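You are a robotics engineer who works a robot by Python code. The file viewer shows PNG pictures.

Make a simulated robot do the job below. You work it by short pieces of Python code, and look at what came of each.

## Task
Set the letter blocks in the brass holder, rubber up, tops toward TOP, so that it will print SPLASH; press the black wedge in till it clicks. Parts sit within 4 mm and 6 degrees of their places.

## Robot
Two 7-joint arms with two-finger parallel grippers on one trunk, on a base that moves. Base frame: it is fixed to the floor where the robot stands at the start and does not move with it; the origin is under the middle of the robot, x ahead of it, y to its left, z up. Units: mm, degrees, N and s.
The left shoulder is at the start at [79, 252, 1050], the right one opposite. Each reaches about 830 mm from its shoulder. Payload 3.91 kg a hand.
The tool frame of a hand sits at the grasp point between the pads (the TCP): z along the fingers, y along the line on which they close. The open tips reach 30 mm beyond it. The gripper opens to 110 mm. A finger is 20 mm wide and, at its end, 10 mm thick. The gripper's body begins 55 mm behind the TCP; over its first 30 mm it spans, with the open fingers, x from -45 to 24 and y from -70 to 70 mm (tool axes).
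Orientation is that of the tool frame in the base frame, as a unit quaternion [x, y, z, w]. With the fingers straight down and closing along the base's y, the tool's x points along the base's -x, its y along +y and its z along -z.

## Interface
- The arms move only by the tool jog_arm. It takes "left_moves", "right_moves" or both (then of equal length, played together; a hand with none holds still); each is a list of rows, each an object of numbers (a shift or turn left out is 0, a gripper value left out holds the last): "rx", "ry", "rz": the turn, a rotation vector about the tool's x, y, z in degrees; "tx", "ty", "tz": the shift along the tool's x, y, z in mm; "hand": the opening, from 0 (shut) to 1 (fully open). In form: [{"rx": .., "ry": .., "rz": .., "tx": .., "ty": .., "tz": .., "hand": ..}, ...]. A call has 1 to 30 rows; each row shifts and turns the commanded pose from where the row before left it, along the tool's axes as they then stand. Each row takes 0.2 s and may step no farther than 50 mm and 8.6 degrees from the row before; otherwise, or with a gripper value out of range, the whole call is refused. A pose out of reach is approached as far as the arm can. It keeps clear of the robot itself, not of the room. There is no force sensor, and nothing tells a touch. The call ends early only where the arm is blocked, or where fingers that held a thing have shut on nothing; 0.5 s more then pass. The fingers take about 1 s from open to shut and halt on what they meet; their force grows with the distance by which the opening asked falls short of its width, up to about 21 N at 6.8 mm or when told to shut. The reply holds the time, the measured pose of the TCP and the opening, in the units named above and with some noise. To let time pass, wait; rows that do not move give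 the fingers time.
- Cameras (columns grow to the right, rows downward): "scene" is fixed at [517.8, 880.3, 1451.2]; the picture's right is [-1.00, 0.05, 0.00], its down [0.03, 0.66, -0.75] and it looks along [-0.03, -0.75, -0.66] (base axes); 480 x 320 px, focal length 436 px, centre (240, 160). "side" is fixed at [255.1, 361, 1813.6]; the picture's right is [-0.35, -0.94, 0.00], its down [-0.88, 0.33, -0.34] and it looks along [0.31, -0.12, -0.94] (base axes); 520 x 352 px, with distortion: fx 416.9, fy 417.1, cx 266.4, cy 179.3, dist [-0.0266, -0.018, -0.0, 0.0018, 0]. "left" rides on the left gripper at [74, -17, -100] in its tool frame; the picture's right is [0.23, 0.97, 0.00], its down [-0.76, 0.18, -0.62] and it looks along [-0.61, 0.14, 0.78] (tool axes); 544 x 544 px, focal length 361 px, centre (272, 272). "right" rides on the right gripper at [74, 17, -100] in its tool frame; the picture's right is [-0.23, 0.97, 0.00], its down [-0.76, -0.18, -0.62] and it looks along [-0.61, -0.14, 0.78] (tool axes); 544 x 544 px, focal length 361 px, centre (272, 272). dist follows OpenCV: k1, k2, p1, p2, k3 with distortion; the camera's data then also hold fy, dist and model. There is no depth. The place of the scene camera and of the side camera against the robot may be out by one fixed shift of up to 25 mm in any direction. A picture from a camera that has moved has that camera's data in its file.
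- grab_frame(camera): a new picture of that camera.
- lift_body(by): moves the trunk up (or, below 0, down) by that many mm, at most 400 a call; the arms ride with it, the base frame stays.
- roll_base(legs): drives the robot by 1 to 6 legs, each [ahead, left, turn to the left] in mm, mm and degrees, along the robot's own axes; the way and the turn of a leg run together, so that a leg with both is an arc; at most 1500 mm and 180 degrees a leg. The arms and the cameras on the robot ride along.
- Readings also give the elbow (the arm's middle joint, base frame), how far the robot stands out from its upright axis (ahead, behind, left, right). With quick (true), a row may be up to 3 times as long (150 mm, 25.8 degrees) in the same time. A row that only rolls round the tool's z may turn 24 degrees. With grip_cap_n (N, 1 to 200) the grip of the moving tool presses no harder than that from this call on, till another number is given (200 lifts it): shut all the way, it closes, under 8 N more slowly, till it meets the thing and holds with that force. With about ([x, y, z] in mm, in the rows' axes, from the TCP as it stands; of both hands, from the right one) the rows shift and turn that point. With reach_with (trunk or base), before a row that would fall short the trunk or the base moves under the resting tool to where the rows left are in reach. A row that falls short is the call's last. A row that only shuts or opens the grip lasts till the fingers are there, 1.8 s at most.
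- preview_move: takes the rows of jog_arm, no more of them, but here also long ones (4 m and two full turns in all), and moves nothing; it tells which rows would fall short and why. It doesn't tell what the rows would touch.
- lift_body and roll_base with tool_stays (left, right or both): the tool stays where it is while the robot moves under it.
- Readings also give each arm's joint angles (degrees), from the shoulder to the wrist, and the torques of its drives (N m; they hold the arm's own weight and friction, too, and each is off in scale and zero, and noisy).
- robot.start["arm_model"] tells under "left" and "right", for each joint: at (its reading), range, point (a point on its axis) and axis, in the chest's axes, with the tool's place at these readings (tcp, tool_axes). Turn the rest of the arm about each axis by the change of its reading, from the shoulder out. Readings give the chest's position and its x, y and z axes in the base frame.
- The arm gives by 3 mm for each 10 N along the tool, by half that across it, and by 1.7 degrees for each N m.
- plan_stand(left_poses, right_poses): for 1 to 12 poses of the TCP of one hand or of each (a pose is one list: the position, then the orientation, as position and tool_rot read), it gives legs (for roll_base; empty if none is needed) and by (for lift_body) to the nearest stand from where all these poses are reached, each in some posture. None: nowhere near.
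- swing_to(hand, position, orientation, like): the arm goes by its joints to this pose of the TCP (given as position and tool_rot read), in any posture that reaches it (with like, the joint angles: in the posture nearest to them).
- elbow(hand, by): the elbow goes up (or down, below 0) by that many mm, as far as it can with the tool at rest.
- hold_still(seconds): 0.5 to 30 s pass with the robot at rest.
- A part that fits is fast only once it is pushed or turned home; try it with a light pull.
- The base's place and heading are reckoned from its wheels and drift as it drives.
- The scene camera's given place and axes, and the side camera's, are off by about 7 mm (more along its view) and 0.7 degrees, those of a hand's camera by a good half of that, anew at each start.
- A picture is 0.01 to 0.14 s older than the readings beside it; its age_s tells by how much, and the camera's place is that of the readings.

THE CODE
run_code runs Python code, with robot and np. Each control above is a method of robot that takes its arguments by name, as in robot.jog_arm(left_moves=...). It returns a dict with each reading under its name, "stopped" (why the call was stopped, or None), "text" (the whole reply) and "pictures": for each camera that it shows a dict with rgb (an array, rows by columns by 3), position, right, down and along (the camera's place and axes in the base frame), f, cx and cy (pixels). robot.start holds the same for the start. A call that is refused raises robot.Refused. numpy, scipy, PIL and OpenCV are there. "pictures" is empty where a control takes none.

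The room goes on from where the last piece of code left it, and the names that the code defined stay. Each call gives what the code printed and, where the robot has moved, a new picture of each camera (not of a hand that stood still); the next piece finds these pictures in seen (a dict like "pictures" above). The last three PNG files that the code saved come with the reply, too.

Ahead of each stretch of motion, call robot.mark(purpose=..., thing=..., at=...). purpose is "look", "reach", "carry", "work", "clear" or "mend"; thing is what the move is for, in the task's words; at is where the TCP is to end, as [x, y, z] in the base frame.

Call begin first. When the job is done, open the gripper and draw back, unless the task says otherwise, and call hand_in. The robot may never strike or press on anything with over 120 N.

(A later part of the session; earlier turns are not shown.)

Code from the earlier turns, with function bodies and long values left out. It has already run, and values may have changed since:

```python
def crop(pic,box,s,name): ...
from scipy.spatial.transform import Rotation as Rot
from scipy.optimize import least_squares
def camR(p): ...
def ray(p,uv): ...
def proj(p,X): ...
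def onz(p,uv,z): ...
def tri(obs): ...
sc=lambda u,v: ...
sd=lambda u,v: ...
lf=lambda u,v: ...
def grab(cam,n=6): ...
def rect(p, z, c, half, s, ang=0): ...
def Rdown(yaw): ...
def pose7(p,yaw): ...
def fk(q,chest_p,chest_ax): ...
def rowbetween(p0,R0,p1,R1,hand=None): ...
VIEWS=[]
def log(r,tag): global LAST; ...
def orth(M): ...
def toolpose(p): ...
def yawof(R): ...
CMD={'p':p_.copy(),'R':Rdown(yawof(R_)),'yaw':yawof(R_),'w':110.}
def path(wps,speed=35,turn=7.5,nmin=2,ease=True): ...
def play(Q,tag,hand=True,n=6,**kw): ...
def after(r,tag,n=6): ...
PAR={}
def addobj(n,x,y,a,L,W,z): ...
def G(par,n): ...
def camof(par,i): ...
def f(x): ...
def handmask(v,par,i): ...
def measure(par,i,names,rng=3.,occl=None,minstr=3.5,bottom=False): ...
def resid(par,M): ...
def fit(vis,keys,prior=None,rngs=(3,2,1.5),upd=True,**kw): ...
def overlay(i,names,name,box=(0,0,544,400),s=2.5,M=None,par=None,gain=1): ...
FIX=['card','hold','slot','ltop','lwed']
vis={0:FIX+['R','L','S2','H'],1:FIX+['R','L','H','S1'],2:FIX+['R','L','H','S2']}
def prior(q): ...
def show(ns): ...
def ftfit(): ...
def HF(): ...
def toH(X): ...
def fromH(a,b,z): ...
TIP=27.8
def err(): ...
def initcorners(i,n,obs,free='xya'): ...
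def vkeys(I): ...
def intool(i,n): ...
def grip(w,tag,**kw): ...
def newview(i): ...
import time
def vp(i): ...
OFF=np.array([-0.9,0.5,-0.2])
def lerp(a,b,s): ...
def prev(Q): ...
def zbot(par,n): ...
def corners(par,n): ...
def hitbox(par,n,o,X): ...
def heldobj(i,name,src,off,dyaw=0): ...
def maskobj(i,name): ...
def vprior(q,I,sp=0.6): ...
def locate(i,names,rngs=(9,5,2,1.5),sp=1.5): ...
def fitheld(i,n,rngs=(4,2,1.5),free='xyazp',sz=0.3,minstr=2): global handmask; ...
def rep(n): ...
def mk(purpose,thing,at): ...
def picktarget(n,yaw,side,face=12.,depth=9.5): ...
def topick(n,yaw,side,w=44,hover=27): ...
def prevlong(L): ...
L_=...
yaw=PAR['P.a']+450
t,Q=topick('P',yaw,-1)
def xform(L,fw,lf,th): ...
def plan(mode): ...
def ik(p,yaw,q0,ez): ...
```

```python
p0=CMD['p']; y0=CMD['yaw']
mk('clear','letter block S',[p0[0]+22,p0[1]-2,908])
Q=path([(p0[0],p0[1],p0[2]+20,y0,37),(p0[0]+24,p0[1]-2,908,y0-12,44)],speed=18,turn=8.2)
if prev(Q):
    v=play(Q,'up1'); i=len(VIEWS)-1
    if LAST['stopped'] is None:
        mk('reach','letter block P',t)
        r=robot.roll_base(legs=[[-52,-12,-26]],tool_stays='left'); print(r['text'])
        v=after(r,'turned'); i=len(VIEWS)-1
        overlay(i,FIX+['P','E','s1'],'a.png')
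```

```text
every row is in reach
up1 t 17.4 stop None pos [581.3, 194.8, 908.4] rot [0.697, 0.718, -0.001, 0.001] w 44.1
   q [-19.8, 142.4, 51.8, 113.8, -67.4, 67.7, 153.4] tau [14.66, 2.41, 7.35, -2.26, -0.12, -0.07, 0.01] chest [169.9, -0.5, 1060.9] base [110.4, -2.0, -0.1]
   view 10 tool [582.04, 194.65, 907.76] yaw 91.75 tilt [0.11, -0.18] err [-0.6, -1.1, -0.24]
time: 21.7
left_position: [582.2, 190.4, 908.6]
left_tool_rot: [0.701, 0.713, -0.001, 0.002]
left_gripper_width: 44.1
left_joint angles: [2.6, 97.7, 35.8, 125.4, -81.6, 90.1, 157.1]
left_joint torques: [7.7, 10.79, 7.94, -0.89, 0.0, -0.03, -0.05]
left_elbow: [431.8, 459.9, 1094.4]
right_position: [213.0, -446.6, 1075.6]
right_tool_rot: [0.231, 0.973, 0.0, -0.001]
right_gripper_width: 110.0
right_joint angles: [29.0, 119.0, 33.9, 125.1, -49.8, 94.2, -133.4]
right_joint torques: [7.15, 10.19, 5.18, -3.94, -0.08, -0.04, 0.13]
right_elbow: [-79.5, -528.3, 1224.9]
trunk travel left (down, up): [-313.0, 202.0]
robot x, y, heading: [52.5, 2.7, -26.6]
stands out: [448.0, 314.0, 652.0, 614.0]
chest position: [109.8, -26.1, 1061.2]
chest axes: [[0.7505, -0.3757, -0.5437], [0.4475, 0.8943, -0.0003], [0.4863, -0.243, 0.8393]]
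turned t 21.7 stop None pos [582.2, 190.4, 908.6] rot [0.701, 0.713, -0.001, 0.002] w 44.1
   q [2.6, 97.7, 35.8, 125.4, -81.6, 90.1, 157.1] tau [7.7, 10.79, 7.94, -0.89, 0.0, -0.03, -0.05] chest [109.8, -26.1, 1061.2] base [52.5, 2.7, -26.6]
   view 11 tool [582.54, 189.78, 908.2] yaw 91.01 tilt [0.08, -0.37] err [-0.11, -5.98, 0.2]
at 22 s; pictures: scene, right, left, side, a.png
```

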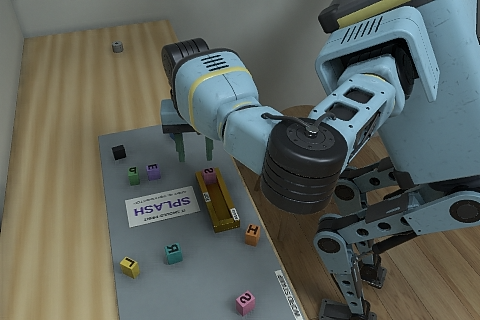

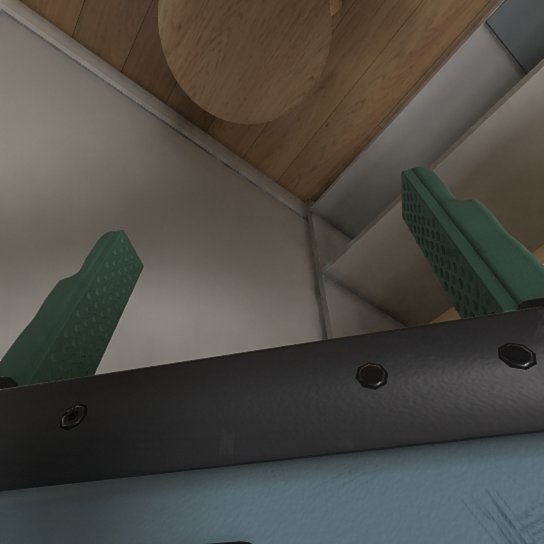

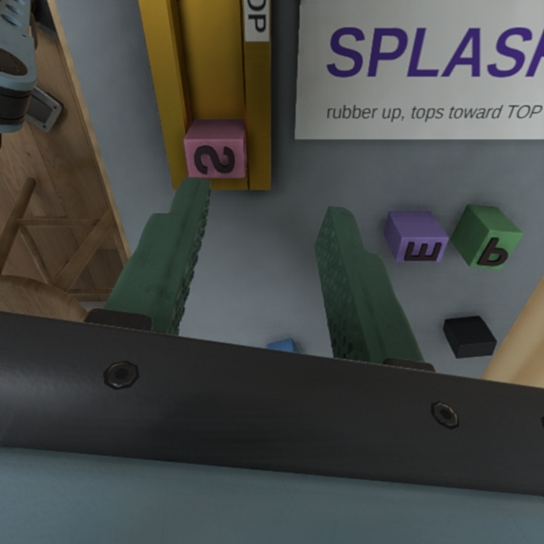

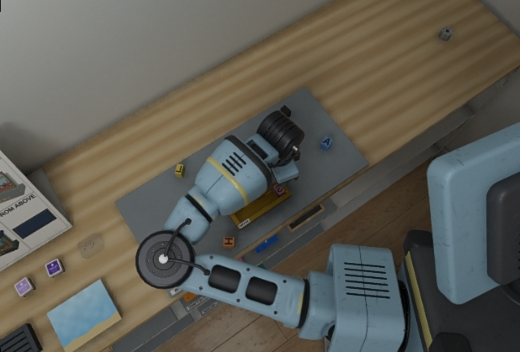

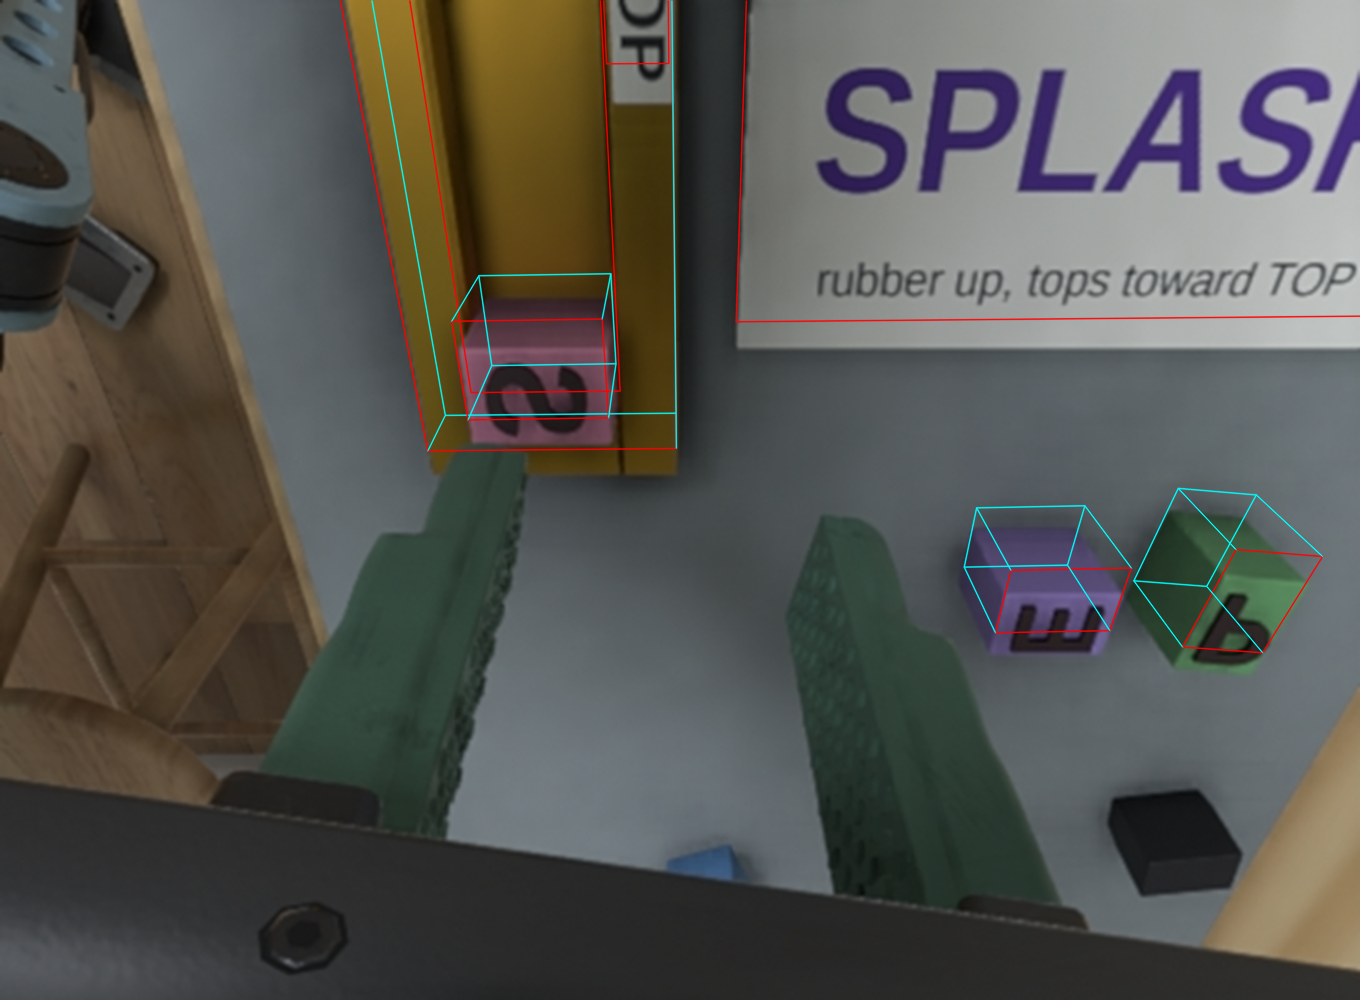

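```python
newview(10); locate(10,FIX+['E','P','s1'])
newview(11)
p10,R10=camof(PAR,10)['tp']; p11,R11=VIEWS[11]['tp']
for j in range(3): PAR['v11.%d'%j]=(p10-p11)[j]
PAR['v11.5']=yawof(R10)-yawof(R11)
fit({11:FIX+['E','P','s1']},vkeys([11]),lambda q:[q['v11.3']/.08,q['v11.4']/.08],rngs=(9,5,2,1.5)); vp(11)
pw,Rw=camof(PAR,11)['tp']; pr=(p11+np.array(VIEWS[11]['r']['left_position']))/2
ODO={'R':Rot.from_euler('z',yawof(Rw)-yawof(R11),degrees=True).as_matrix()}; ODO['t']=pw-ODO['R']@pr; ODO['t'][2]=0; print(ODO, ODO['R']@[52,3,0]+ODO['t'])
def fixview(v):
    for k in ['right','down','along']: v[k]=ODO['R']@v[k]
    v['position']=ODO['R']@v['position']+ODO['t']; v['r']['left_position']=ODO['R']@v['r']['left_position']+ODO['t']; v['tp']=toolpose(v)
def after(r,tag,n=6):
    log(r,tag)
    v=grab('left',n); v['r']={k:x for k,x in r.items() if k!='pictures'}; v['tag']=tag; v['cmd']=dict(CMD); fixview(v); VIEWS.append(v); newview(len(VIEWS)-1)
    p,R=v['tp']; p=(p+v['r']['left_position'])/2
    print('   view',len(VIEWS)-1,'tool',p,'yaw %.2f'%yawof(R),'tilt',np.degrees(R[:2,2]),'err',p-CMD['p'],'elbow',r['left_elbow'])
    return v
def mk(purpose,thing,at): robot.mark(purpose=purpose,thing=thing,at=[round(float(x),1) for x in ODO['R'].T@(np.array(at,float)-ODO['t'])])
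fixview(VIEWS[11])
for j in range(6): PAR['v11.%d'%j]=0.
locate(11,FIX+['E','P','s1'])
im=np.clip(VIEWS[11]['rgb'].astype(float)/255,0,1)**0.5*255
crop({'rgb':im.astype(np.uint8)},(425,295,515,375),12,'a.png')
im=np.clip(VIEWS[0]['rgb'].astype(float)/255,0,1)**0.5*255
crop({'rgb':im.astype(np.uint8)},(95,295,140,335),16,'b.png')
```

```text
n 372 median |r| 0.14
10 up1 [581.59 195.52 908.11] yaw 91.69 tilt [ 0.12 -0.15] -cmd [-1.06 -0.24  0.11] d [-0.46  0.87  0.35  0.03 -0.01 -0.06]
n 398 median |r| 0.19
11 turned [580.96 194.87 908.23] yaw 91.49 tilt [ 0.1  -0.32] -cmd [-1.68 -0.88  0.23] d [-1.57  5.1   0.03  0.05 -0.01  0.49]
{'R': array([[ 1.  , -0.01,  0.  ],
       [ 0.01,  1.  ,  0.  ],
       [ 0.  ,  0.  ,  1.  ]]), 't': array([ 0.23, -0.15,  0.  ])} [52.2   3.29  0.  ]
n 398 median |r| 0.19
11 turned [580.96 194.87 908.23] yaw 91.49 tilt [ 0.1  -0.32] -cmd [-1.68 -0.88  0.23] d [-0.17  0.31  0.03  0.05 -0.01  0.  ]
at 22 s; pictures: a.png, b.png
```

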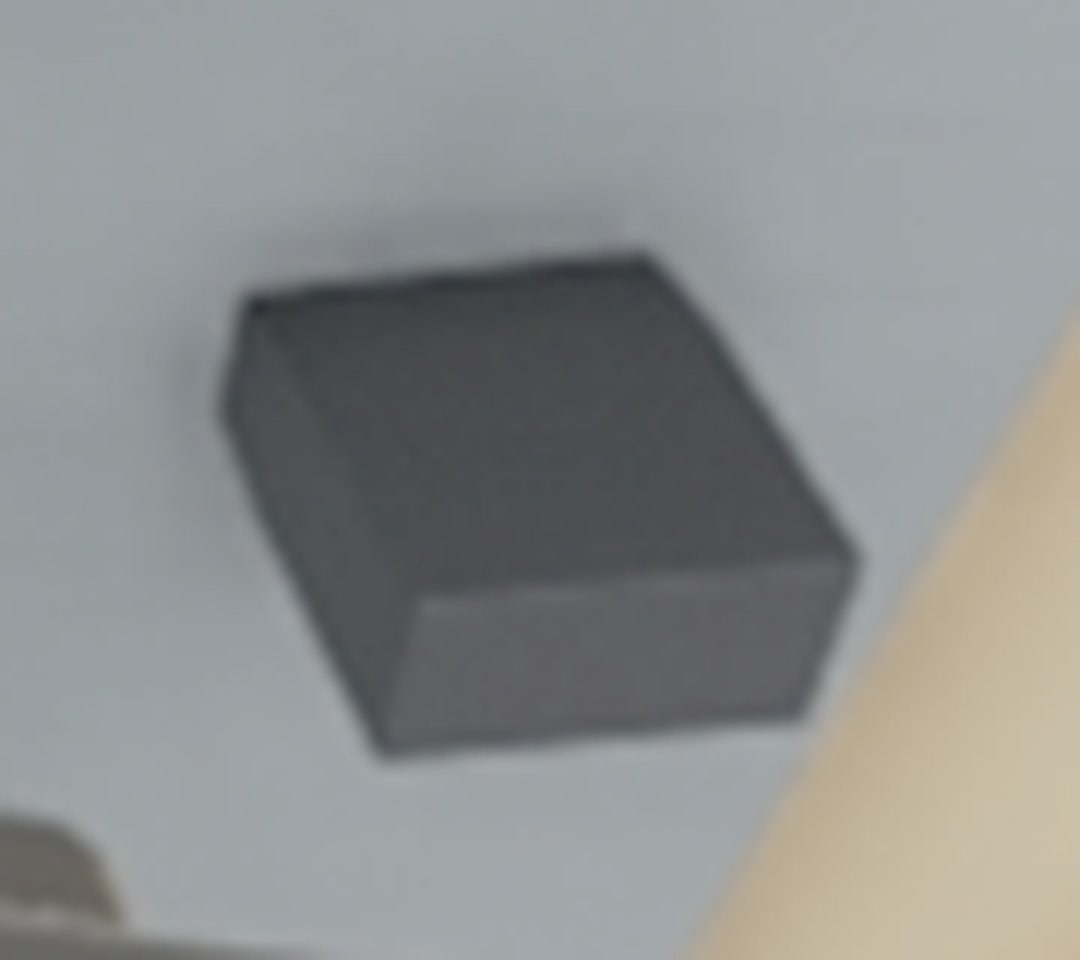

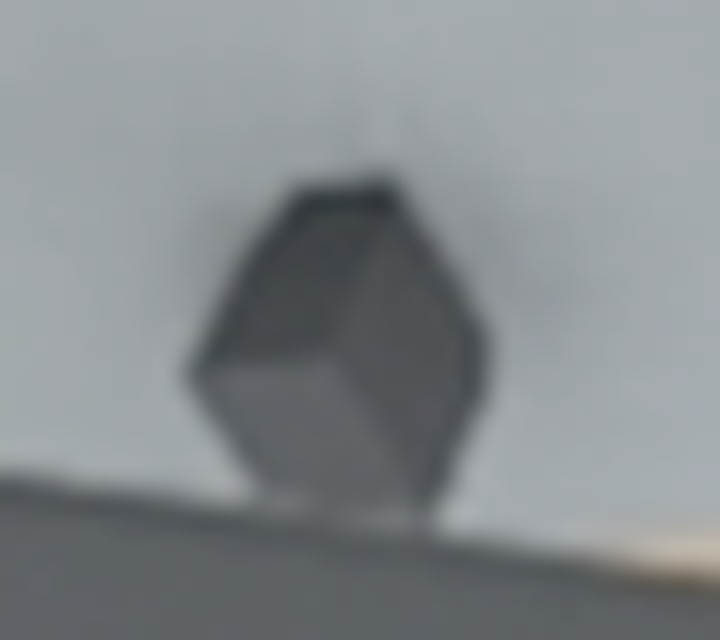

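```python
cw=lambda u,v:np.array([425+u/12,295+v/12]); c0=lambda u,v:np.array([95+u/16,295+v/16])
C11,C0=camof(PAR,11),camof(PAR,0)
for nm,a,b in [('topNL',cw(418,598),c0(328,352)),('topNR',cw(378,762),c0(183,372)),('botNL',cw(243,292),c0(400,172))]:
    print(nm,tri([(C11,a),(C0,b)]))
PAR['W.L']=25.7
for z in (834,836,838):
    PAR['W.z']=z; initcorners(11,'W',{2:cw(418,598),1:cw(862,552),0:cw(806,722),3:cw(378,762)},'xyaLW')
print([onz(C11,cw(*a),811.7) for a in [(243,292),(652,252),(217,410)]])
CMD.update(p=pw-OFF*0,R=Rw.copy(),yaw=yawof(Rw)+360)
CMD['R']=Rdown(CMD['yaw']); OFF=np.array([0.,0,0])
yaw=PAR['P.a']+450; t=picktarget('P',yaw,-1); c=t-OFF; p0=CMD['p']; y0=CMD['yaw']
Q=path([(*lerp(p0,c,.8)[:2],900,lerp(y0,yaw,.8),44),(c[0],c[1],c[2]+27,yaw,44)],speed=20,turn=8.2)
if prev(Q):
    mk('reach','letter block P',t)
    v=play(Q,'hoverP'); i=len(VIEWS)-1
    locate(i,FIX+['E','P','s1'])
    overlay(i,FIX+['P','E','s1','A'],'a.png')
```

```text
topNL (array([745.11, 102.93, 837.93]), [array([-0.3, -0.2]), array([-0. ,  0.1])])
topNR (array([750.7 ,  89.21, 838.42]), [array([-0.4, -0.4]), array([-0.1,  0.2])])
botNL (array([745.48, 101.75, 812.19]), [array([0.1, 0.1]), array([ 0., -0.])])
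W [764.83  96.64  23.52  25.78  16.13] [ 0.08  0.07  0.1  -0.01 -0.12 -0.18 -0.07  0.13]
W [762.49  98.6   23.52  25.47  15.94] [ 0.08  0.07  0.1  -0.01 -0.12 -0.18 -0.07  0.13]
W [760.15 100.57  23.52  25.17  15.75] [ 0.08  0.07  0.1  -0.01 -0.12 -0.18 -0.07  0.13]
[array([745.83, 101.4 , 811.7 ]), array([769.28, 110.99, 811.7 ]), array([750.19,  91.  , 811.7 ])]
every row is in reach
hoverP t 24.3 stop None pos [721.4, 176.4, 885.4] rot [0.998, 0.07, -0.001, 0.002] w 44.1
   q [-18.4, 117.6, 41.1, 92.9, -73.1, 76.1, 55.7] tau [13.77, 7.08, 8.18, -1.81, -0.14, -0.07, -0.03] chest [109.7, -26.6, 1061.6] base [52.5, 2.6, -26.6]
   view 12 tool [720.1  182.57 885.36] yaw 8.73 tilt [-0.08 -0.27] err [0.91 0.5  0.11] elbow [497.0, 382.6, 1139.6]
n 208 median |r| 0.31
12 hoverP [721.   182.59 886.25] yaw 8.69 tilt [-0.16 -0.23] -cmd [1.81 0.52 1.  ] d [ 0.91 -0.18  0.93  0.04  0.09 -0.04]
at 24 s; pictures: scene, left, side, a.png
```

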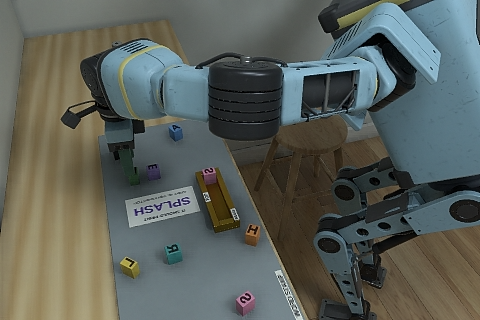

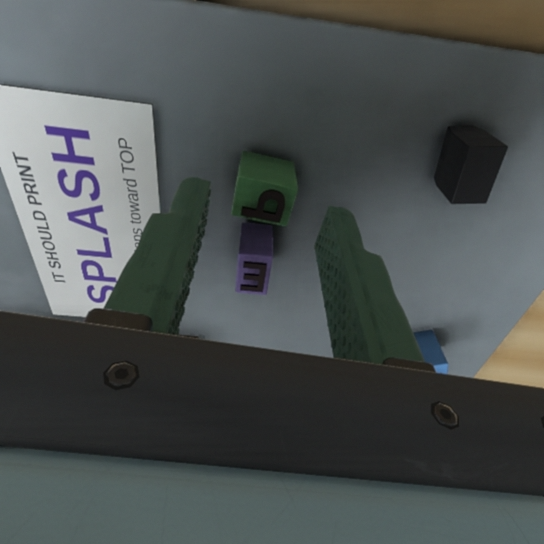

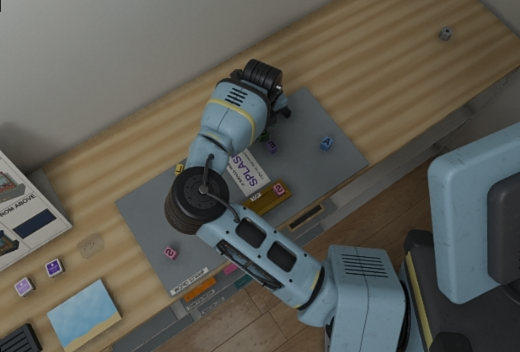

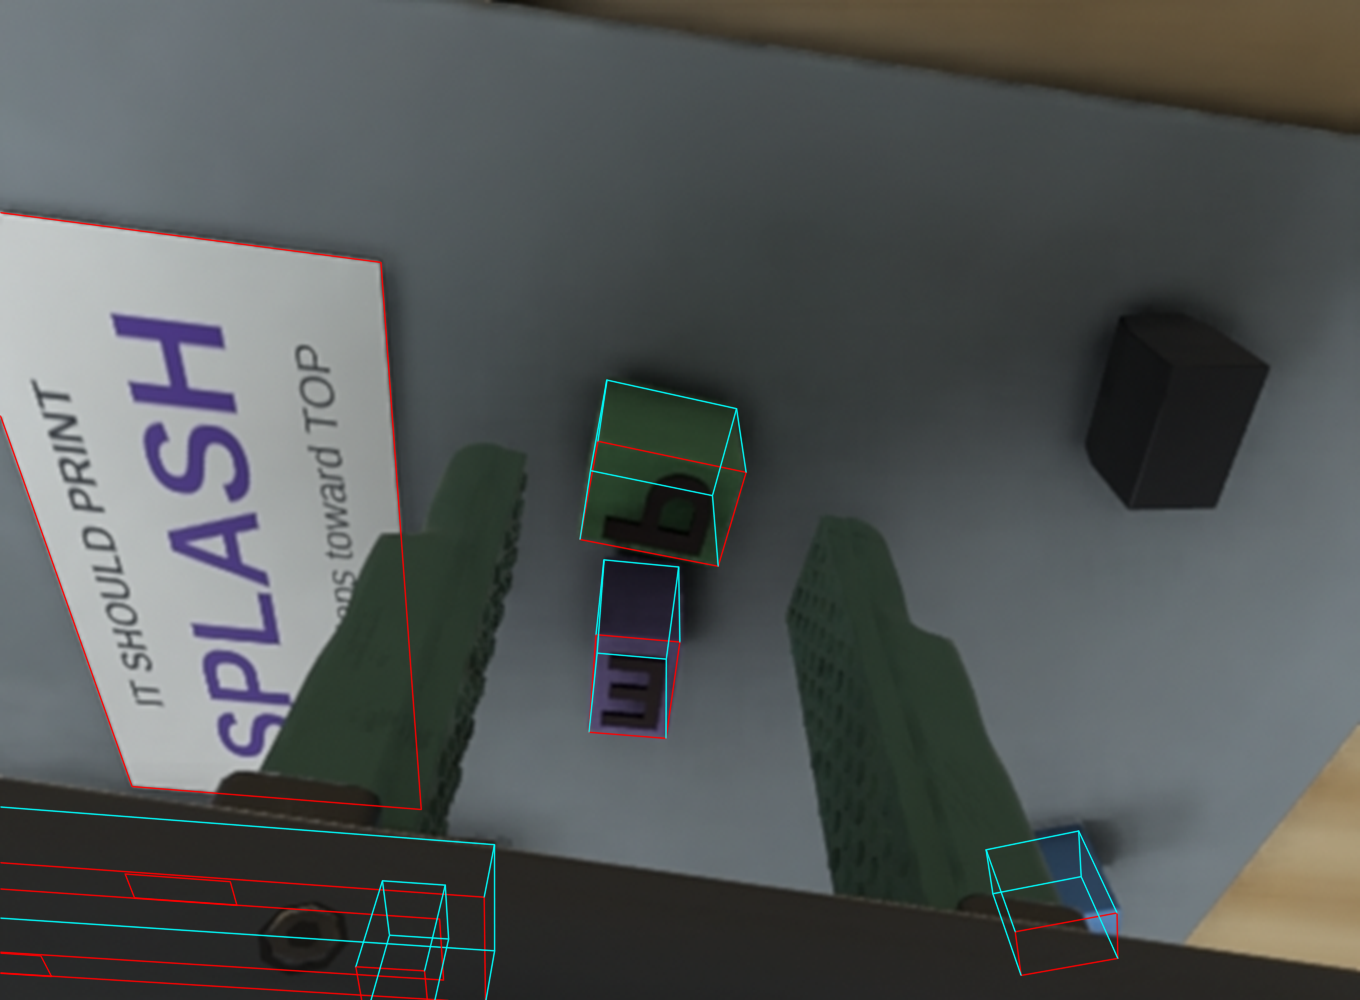

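```python
def ba(vis,keys,prior,rngs=(2,1.5),iters=6,bottom=True):
    par=dict(PAR); idx={k:j for j,k in enumerate(keys)}; N=len(keys)
    for rng in rngs:
        M={i:measure(par,i,ns,rng,bottom=bottom) for i,ns in vis.items()}
        for it in range(iters):
            H=np.eye(N)*1e-2; b=np.zeros(N); allr=[]
            Cn={};dC={}
            for n in {n for D in M.values() for n in D}:
                Cn[n]=corners(par,n); dC[n]={}
                for k in keys:
                    if k.startswith(n+'.') or k=='zmat' or (n=='slot' and k=='hold.z'):
                        q=dict(par);q[k]+=1e-3; dC[n][k]=corners(q,n)
            for i,D in M.items():
                cam=camof(par,i); dcam={}
                for k in keys:
                    if k.startswith('v%d.'%i) or k in('m0','m1','m2','m3','m4','m5','df'):
                        q=dict(par);q[k]+=1e-3; dcam[k]=camof(q,i)
                for n,(a,bb,t,u,nr) in D.items():
                    fr=lambda c,C:((proj(c,C[a]+t[:,None]*(C[bb]-C[a]))-u)*nr).sum(1)
                    r=fr(cam,Cn[n]); ks=list(dcam)+list(dC[n]); allr.append(r)
                    if not ks: continue
                    J=np.array([(fr(dcam[k],Cn[n])-r)/1e-3 for k in dcam]+[(fr(cam,dC[n][k])-r)/1e-3 for k in dC[n]]).T
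                    w=(0.6/0.4)**2/(1+(r/0.4)**2); ii=[idx[k] for k in ks]
                    H[np.ix_(ii,ii)]+=J.T@(J*w[:,None]); b[ii]+=J.T@(w*r)
            r=np.array(prior(par)); J=np.array([(np.array(prior({**par,k:par[k]+1e-3}))-r)/1e-3 for k in keys]).T
            H+=J.T@J;b+=J.T@r; d=np.linalg.solve(H,-b)
            for k,x in zip(keys,d): par[k]+=x
    print('median',np.median(abs(np.concatenate(allr))),'last step',abs(d).max()); PAR.update(par)
PAR['s1.h']=28.
BL=['R','L','S2','H','S1','S2d','P','E']
def bigprior(q): return np.r_[prior(q),vprior(q,vis),(q['S2d.W']-q['S2.W'])*10,(q['s1.W']-q['S2.W'])*10,(q['s1.L']-q['S2.L'])*10,(q['s1.h']-q['R.z']+q['zmat'])*10]
keys=['m0','m1','m3','m4','m5','zmat','s1.h']+[n+'.'+k for n in FIX+BL+['s1'] for k in 'xyaLWz']+vkeys(vis)
t0=time.time(); ba(vis,keys,bigprior); print(time.time()-t0)
show(FIX+BL+['s1']); print(PAR['zmat']); rep('s1'); print(toH([*G(PAR,'hold')[:2],0]))
for i in vis: vp(i)
ftfit()
im=np.clip(VIEWS[12]['rgb'].astype(float)/255*2.5,0,1)**0.7*255
crop({'rgb':im.astype(np.uint8)},(415,110,525,220),9,'a.png')
```

```text
median 0.13727125501744356 last step 0.025452359031510968
3.472445011138916
mount [-4.01  3.11  3.18 -0.37 -0.01  0.2 ]
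card [652.68 258.34  14.25 140.23  75.36 812.55]
hold [542.47 252.3   14.3   51.05 158.02 830.42]
slot [542.12 252.95  14.32  29.38 134.52 822.  ]
ltop [561.86 257.29  14.14   9.85  26.22 830.77]
lwed [507.54 307.82  13.92  10.27  33.1  830.59]
R [621.23 388.74 198.21  25.55  18.92 840.17]
L [694.75 414.07 -31.26  25.48  16.17 840.12]
S2 [643.79 317.88  21.15  25.63  17.78 840.19]
H [477.21 355.54  68.14  25.58  20.86 840.2 ]
S1 [500.22 493.24  35.7   25.56  16.38 840.16]
S2d [650.87 334.64  25.28  25.62  17.74 840.21]
P [716.84 181.39 -81.26  25.4   19.06 840.13]
E [676.29 171.84  14.6   25.6   16.63 840.05]
s1 [ 556.87  198.73 -165.36   25.61   17.81  848.39]
810.9762054239126
s1 top [  0.88 -56.19 848.39] bottom [  0.88 -56.19 819.2 ] ang 0.32 L,W 25.61 17.81 pitch 0.00
[ 0.18 -0.72  0.  ]
0 roll [ 364.91  261.12 1139.28] yaw 180.16 tilt [ 0.01 -0.07] -cmd  d [-0.38  0.33  0.26 -0.04  0.01 -0.03]
1 way1 [ 491.19  289.85 1043.77] yaw 231.57 tilt [ 0.2  -0.03] -cmd [-0.31  0.62 -0.48] d [ 0.26  0.51 -0.33  0.02  0.08 -0.04]
2 hoverS2 [636.4  322.62 934.6 ] yaw 290.96 tilt [-0.03 -0.06] -cmd [-0.6   0.62 -0.4 ] d [ 0.36  0.   -0.56 -0.01  0.01  0.02]
3 atS2 [643.3  317.72 859.56] yaw 291.44 tilt [ 0.03 -0.09] -cmd [-1.03 -0.05 -0.55] d [ 0.86 -0.79 -0.33  0.03  0.04 -0.01]
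4 atS2b [648.1  327.11 858.32] yaw 294.48 tilt [ 0.05 -0.14] -cmd [-1.    0.58 -0.53] d [-0.06 -1.12 -0.3  -0.   -0.02  0.03]
5 atS2c [651.98 335.56 859.16] yaw 295.90 tilt [ 0.01 -0.16] -cmd [-1.18  0.95  0.28] d [-1.32 -0.68 -0.79 -0.   -0.03  0.03]
6 gripS2 [651.73 335.42 859.08] yaw 295.91 tilt [0.03 0.33] -cmd [-1.43  0.81  0.21] d [-0.18  0.88 -0.83 -0.02  0.03 -0.08]
7 hover1 [554.99 197.91 884.04] yaw 104.44 tilt [ 0.25 -0.08] -cmd [-2.54 -0.69 -0.16] d [ 0.89  0.4  -0.53 -0.01  0.03  0.09]
8 down1 [556.33 197.34 865.29] yaw 103.88 tilt [ 0.22 -0.1 ] -cmd [-2.32 -0.41  0.69] d [-1.41  1.03 -0.57  0.03 -0.01  0.06]
9 rel1 [556.63 198.29 864.16] yaw 103.87 tilt [ 0.15 -0.03] -cmd [-2.01  0.54 -0.44] d [-0.36  1.34 -0.17  0.01 -0.01  0.06]
10 up1 [581.71 194.9  908.26] yaw 91.70 tilt [ 0.08 -0.14] -cmd [-0.94 -0.85  0.26] d [-0.34  0.25  0.5   0.04  0.03 -0.05]
11 turned [581.02 194.43 908.37] yaw 91.48 tilt [ 0.08 -0.38] -cmd [-1.63 -1.32  0.37] d [-0.12 -0.13  0.18 -0.02  0.01 -0.02]
12 hoverP [720.44 182.26 886.04] yaw 8.65 tilt [-0.17 -0.25] -cmd [1.25 0.19 0.79] d [ 0.36 -0.52  0.72  0.01  0.09 -0.08]
xn xf y z dw [ 9.81 -9.18  0.3  27.87  1.45] [-0.22  0.03  0.32  0.   -0.23 -0.16  0.14 -0.17  0.14  0.14 -0.11 -0.53  0.27 -0.08 -0.23  0.3  -0.11  0.46  0.73]
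at 24 s; pictures: a.png
```

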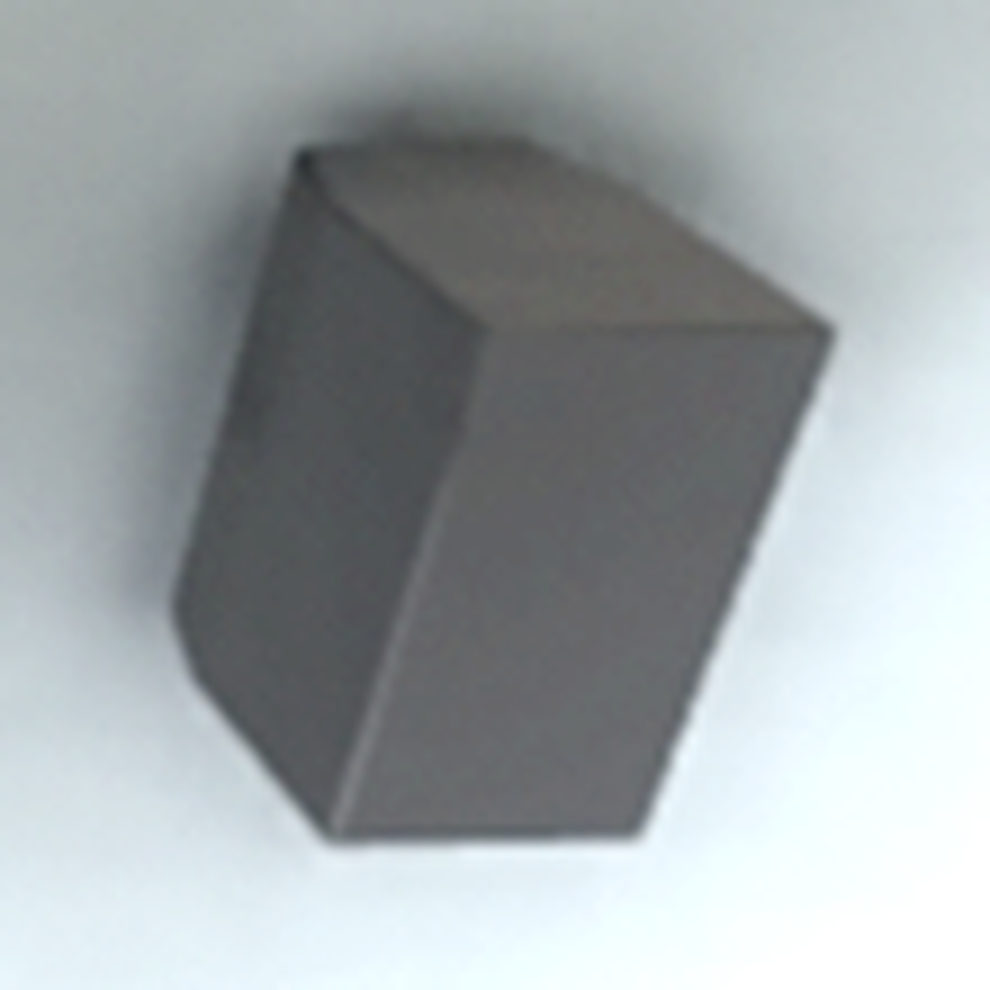

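```python
PAR['s1.z']=846.2; PAR['s1.h']=29.2
fit({10:['s1'],11:['s1']},['s1.'+k for k in 'xya'],rngs=(3,2,1.5),bottom=True); rep('s1')
def descend(n,yaw,side,i,name,w=38,**kw):
    t=picktarget(n,yaw,side,**kw); p,R=camof(PAR,i)['tp']; c=CMD['p']+t-p; c[2]=t[2]-0.5*(p[2]-CMD['p'][2])
    y1=CMD['yaw']+(yaw-yawof(R)+180)%360-180
    mk('reach',name,t)
    v=play(path([(c[0],c[1],c[2]+14,y1,w+2),(*c,y1,w)],speed=10),'at'+n); return len(VIEWS)-1
i=descend('P',PAR['P.a']+450,-1,12,'letter block P')
locate(i,FIX+['E','P'],rngs=(5,2,1.5)); print(intool(i,'P'))
overlay(i,FIX+['P','E'],'a.png')
```

```text
n 189 median |r| 0.38
s1 top [  0.42 -56.99 846.2 ] bottom [  0.42 -56.99 817.  ] ang 0.02 L,W 25.61 17.81 pitch 0.00
atP t 25.3 stop None pos [719.0, 175.4, 857.4] rot [0.997, 0.071, -0.001, 0.002] w 39.1
   q [-21.0, 117.8, 39.8, 93.6, -74.2, 72.1, 56.5] tau [13.15, 7.28, 8.3, -2.06, -0.01, -0.04, -0.1] chest [109.7, -26.5, 1061.6] base [52.5, 2.6, -26.6]
   view 13 tool [717.81 181.04 858.15] yaw 8.77 tilt [-0.14 -0.25] err [-0.2  -0.71  0.12] elbow [499.9, 376.2, 1132.9]
n 217 median |r| 0.31
13 atP [718.41 181.12 857.62] yaw 8.79 tilt [-0.23 -0.21] -cmd [ 0.41 -0.64 -0.41] d [ 0.51  0.38 -1.28  0.04  0.08  0.02]
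(array([-1.43, -0.56, 17.5 ]), np.float64(-0.05435809867822172))
at 25 s; pictures: scene, left, side, a.png
```

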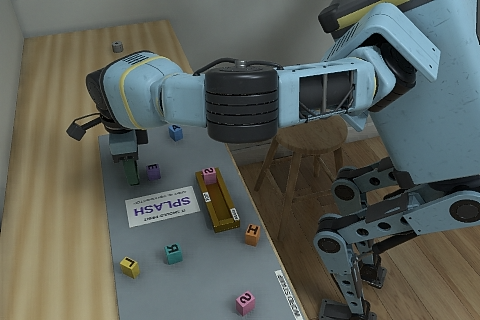

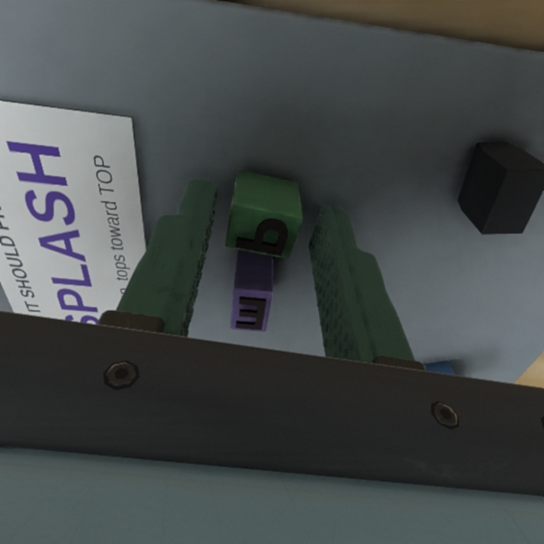

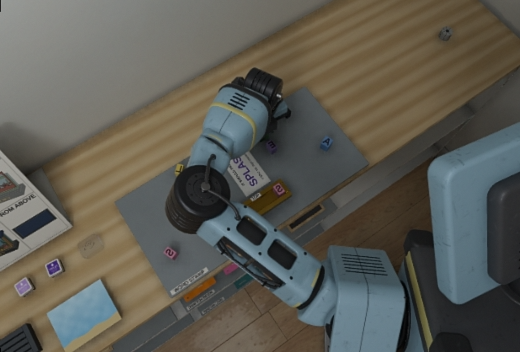

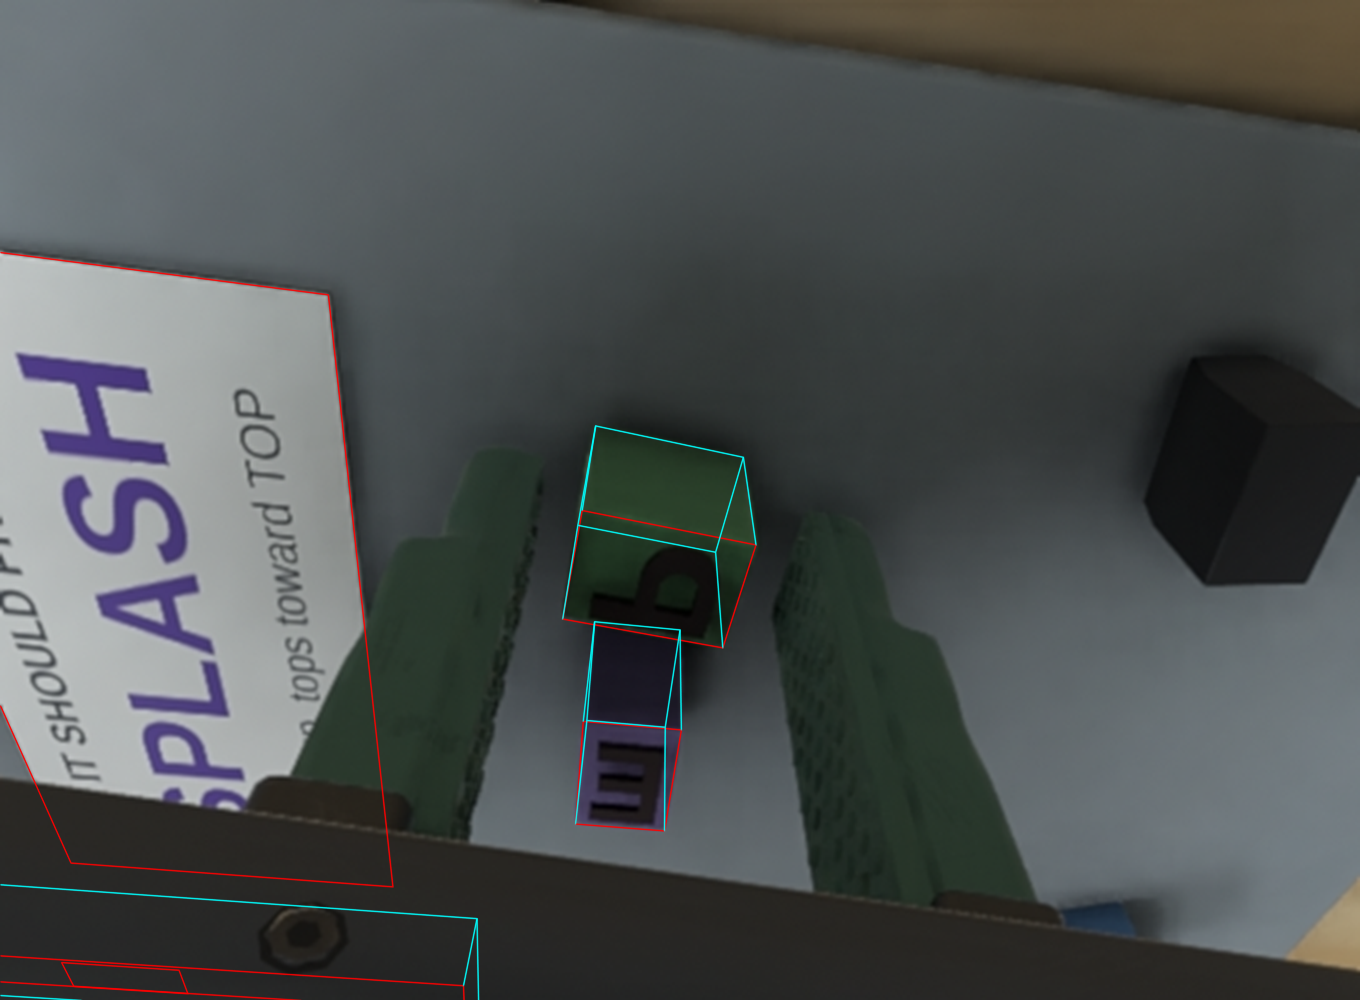

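```python
def carry(n,name,off,b,yaw,ztravel=904,clear=6,extra=3.5):
    R1=Rdown(yaw); h=PAR[n+'.z']-PAR['zmat']
    fin=fromH(0,b,817+h)-R1@off; c=fromH(0,b+extra,PAR['hold.z']+clear+h)-R1@off-OFF
    p0=CMD['p'];y0=CMD['yaw']
    wps=[(p0[0],p0[1],p0[2]+24,y0,0),(*lerp(p0,c,.15)[:2],ztravel,lerp(y0,yaw,.17),0),(*lerp(p0,c,.95)[:2],ztravel-2,lerp(y0,yaw,.97),0),(*c,yaw,0)]
    Q=path(wps,speed=19,turn=8.2)
    if len(Q)>31: Q=path(wps,speed=28,turn=8.4)
    if not prev(Q): return None
    mk('carry',name,fin); play(Q,'over'+n); return len(VIEWS)-1
def look_held(i,n,off,others,dyaw=0.3,p=0.):
    heldobj(i,'h',n,off,dyaw); PAR['h.p']=p; maskobj(i,'h'); locate(i,others)
    heldobj(i,'h',n,off,dyaw); PAR['h.p']=p; fitheld(i,'h')
    overlay(i,others+['h']+PLACED,'a.png',box=(90,0,490,340),s=3.2,gain=1.3)
PLACED=['s1']
off=intool(13,'P')[0]; off[1]=0.25
v=grip(0,'gripP')
if 22<LAST['left_gripper_width']<28:
    HY=PAR['slot.a']+450-0.3
    i=carry('P','letter block P',off,-38.3,HY)
    if i: look_held(i,'P',off,FIX+['E'])
```

```text
gripP t 25.8 stop None pos [719.1, 175.3, 857.4] rot [0.997, 0.071, -0.001, 0.002] w 24.9
   q [-21.0, 117.8, 39.8, 93.6, -74.2, 72.1, 56.5] tau [13.42, 6.89, 8.27, -1.79, -0.05, 0.02, -0.05] chest [109.7, -26.5, 1061.6] base [52.5, 2.6, -26.6]
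   view 14 tool [717.86 180.94 858.15] yaw 8.77 tilt [-0.14 -0.25] err [-0.14 -0.82  0.12] elbow [499.9, 376.2, 1132.9]
every row is in reach
overP t 29.8 stop None pos [550.4, 215.9, 883.9] rot [0.619, 0.785, -0.001, 0.002] w 25.1
   q [8.0, 83.7, 32.8, 132.2, -89.0, 99.3, 169.3] tau [5.91, 11.59, 7.55, 0.17, 0.0, 0.05, -0.09] chest [109.8, -26.5, 1061.1] base [52.5, 2.6, -26.6]
   view 15 tool [549.54 220.66 883.44] yaw 103.98 tilt [ 0.08 -0.37] err [-0.6   0.1   0.38] elbow [400.7, 480.5, 1022.6]
n 277 median |r| 0.10
15 overP [549.44 220.3  883.62] yaw 104.05 tilt [ 0.11 -0.37] -cmd [-0.7  -0.26  0.55] d [-0.87 -0.62  0.63  0.   -0.03  0.06]
n 120 median |r| 0.20
h top [ -0.34 -35.59 865.85] bottom [ -0.35 -34.79 836.71] ang 0.67 L,W 25.40 19.06 pitch -1.59
   in tool (array([-2.02,  0.65, 17.78]), np.float64(0.947271136230043))
at 30 s; pictures: scene, left, side, a.png
```

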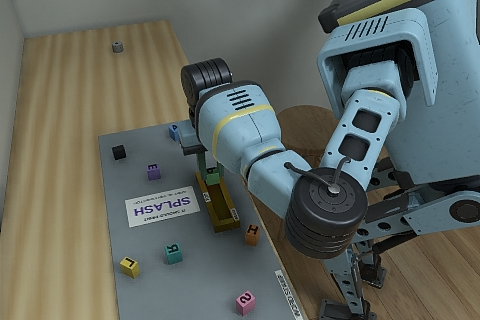

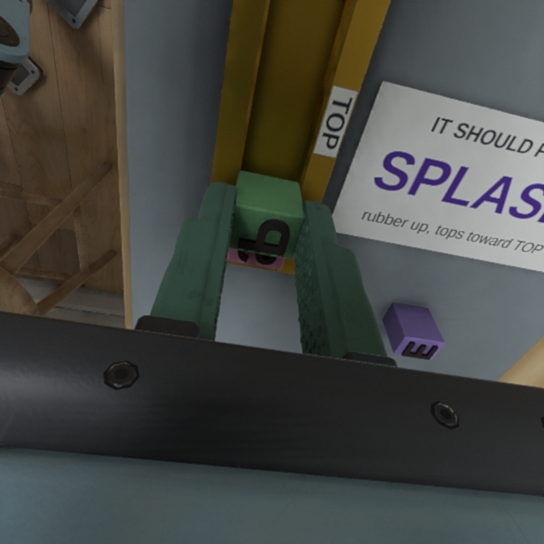

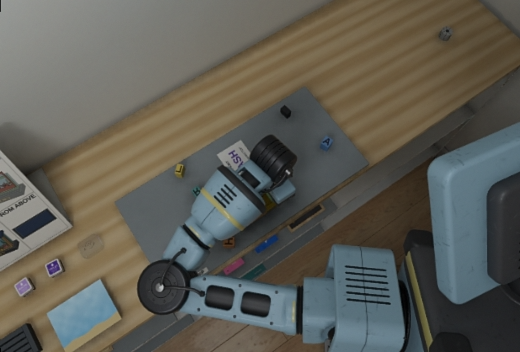

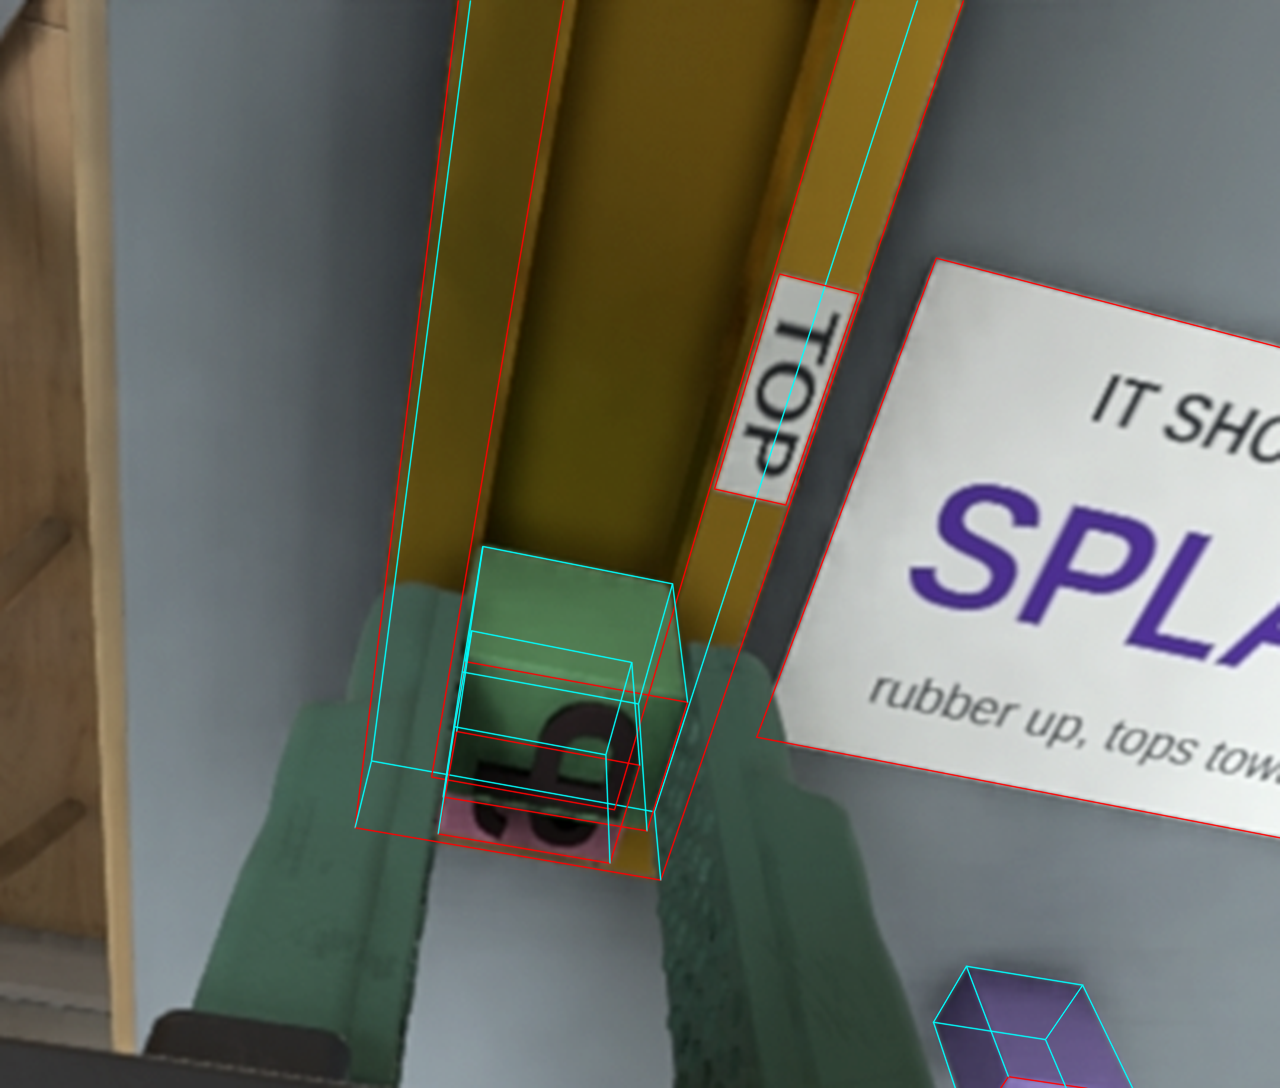

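```python
def lower(n,dl,ztop=846.2,a0=0.1,dyaw=None):
    o,U,Lv=HF(); Cn=corners(PAR,'h'); hb=toH(Cn.mean(0)); dz=ztop-PAR['h.z']
    if dyaw is None: dyaw=-0.7*((PAR['h.a']-PAR['slot.a']+90)%180-90)
    c=CMD['p']+(a0-hb[0])*U; y1=CMD['yaw']+dyaw; Z=np.array([0,0,1.])
    Q=path([(*(c+dl*0.2*Lv-3.5*Z),y1,0),(*(c+dl*0.6*Lv+(dz+4)*Z),y1,0),(*(c+dl*Lv+(dz+0.8)*Z),y1,0),(*(c+dl*Lv+dz*Z),y1,0)],speed=4)
    if not prev(Q): return None
    play(Q,'down'+n); return len(VIEWS)-1
off=intool(15,'h')[0]
i=lower('P',-3.0)
look_held(i,'P',off,FIX+['E'],0.8,-1.5)
```

```text
every row is in reach
downP t 31.3 stop None pos [553.2, 213.8, 863.5] rot [0.623, 0.782, 0.0, 0.002] w 25.1
   q [6.5, 84.4, 30.0, 132.1, -91.5, 95.6, 168.9] tau [6.06, 11.23, 7.03, 0.67, 0.02, -0.2, 0.01] chest [109.7, -26.5, 1061.1] base [52.5, 2.6, -26.6]
   view 16 tool [551.6  217.78 863.97] yaw 103.44 tilt [ 0.14 -0.3 ] err [0.28 0.01 0.56] elbow [402.7, 481.3, 1025.5]
n 262 median |r| 0.08
16 downP [551.15 217.02 864.2 ] yaw 103.50 tilt [ 0.19 -0.31] -cmd [-0.16 -0.75  0.79] d [-0.45 -0.21 -0.24 -0.01 -0.05  0.05]
n 133 median |r| 0.45
h top [  0.49 -39.27 846.44] bottom [  0.49 -38.55 817.29] ang 0.33 L,W 25.40 19.06 pitch -1.43
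   in tool (array([-2.1 ,  0.63, 17.78]), np.float64(1.1521913889403805))
at 31 s; pictures: scene, left, side, a.png
```

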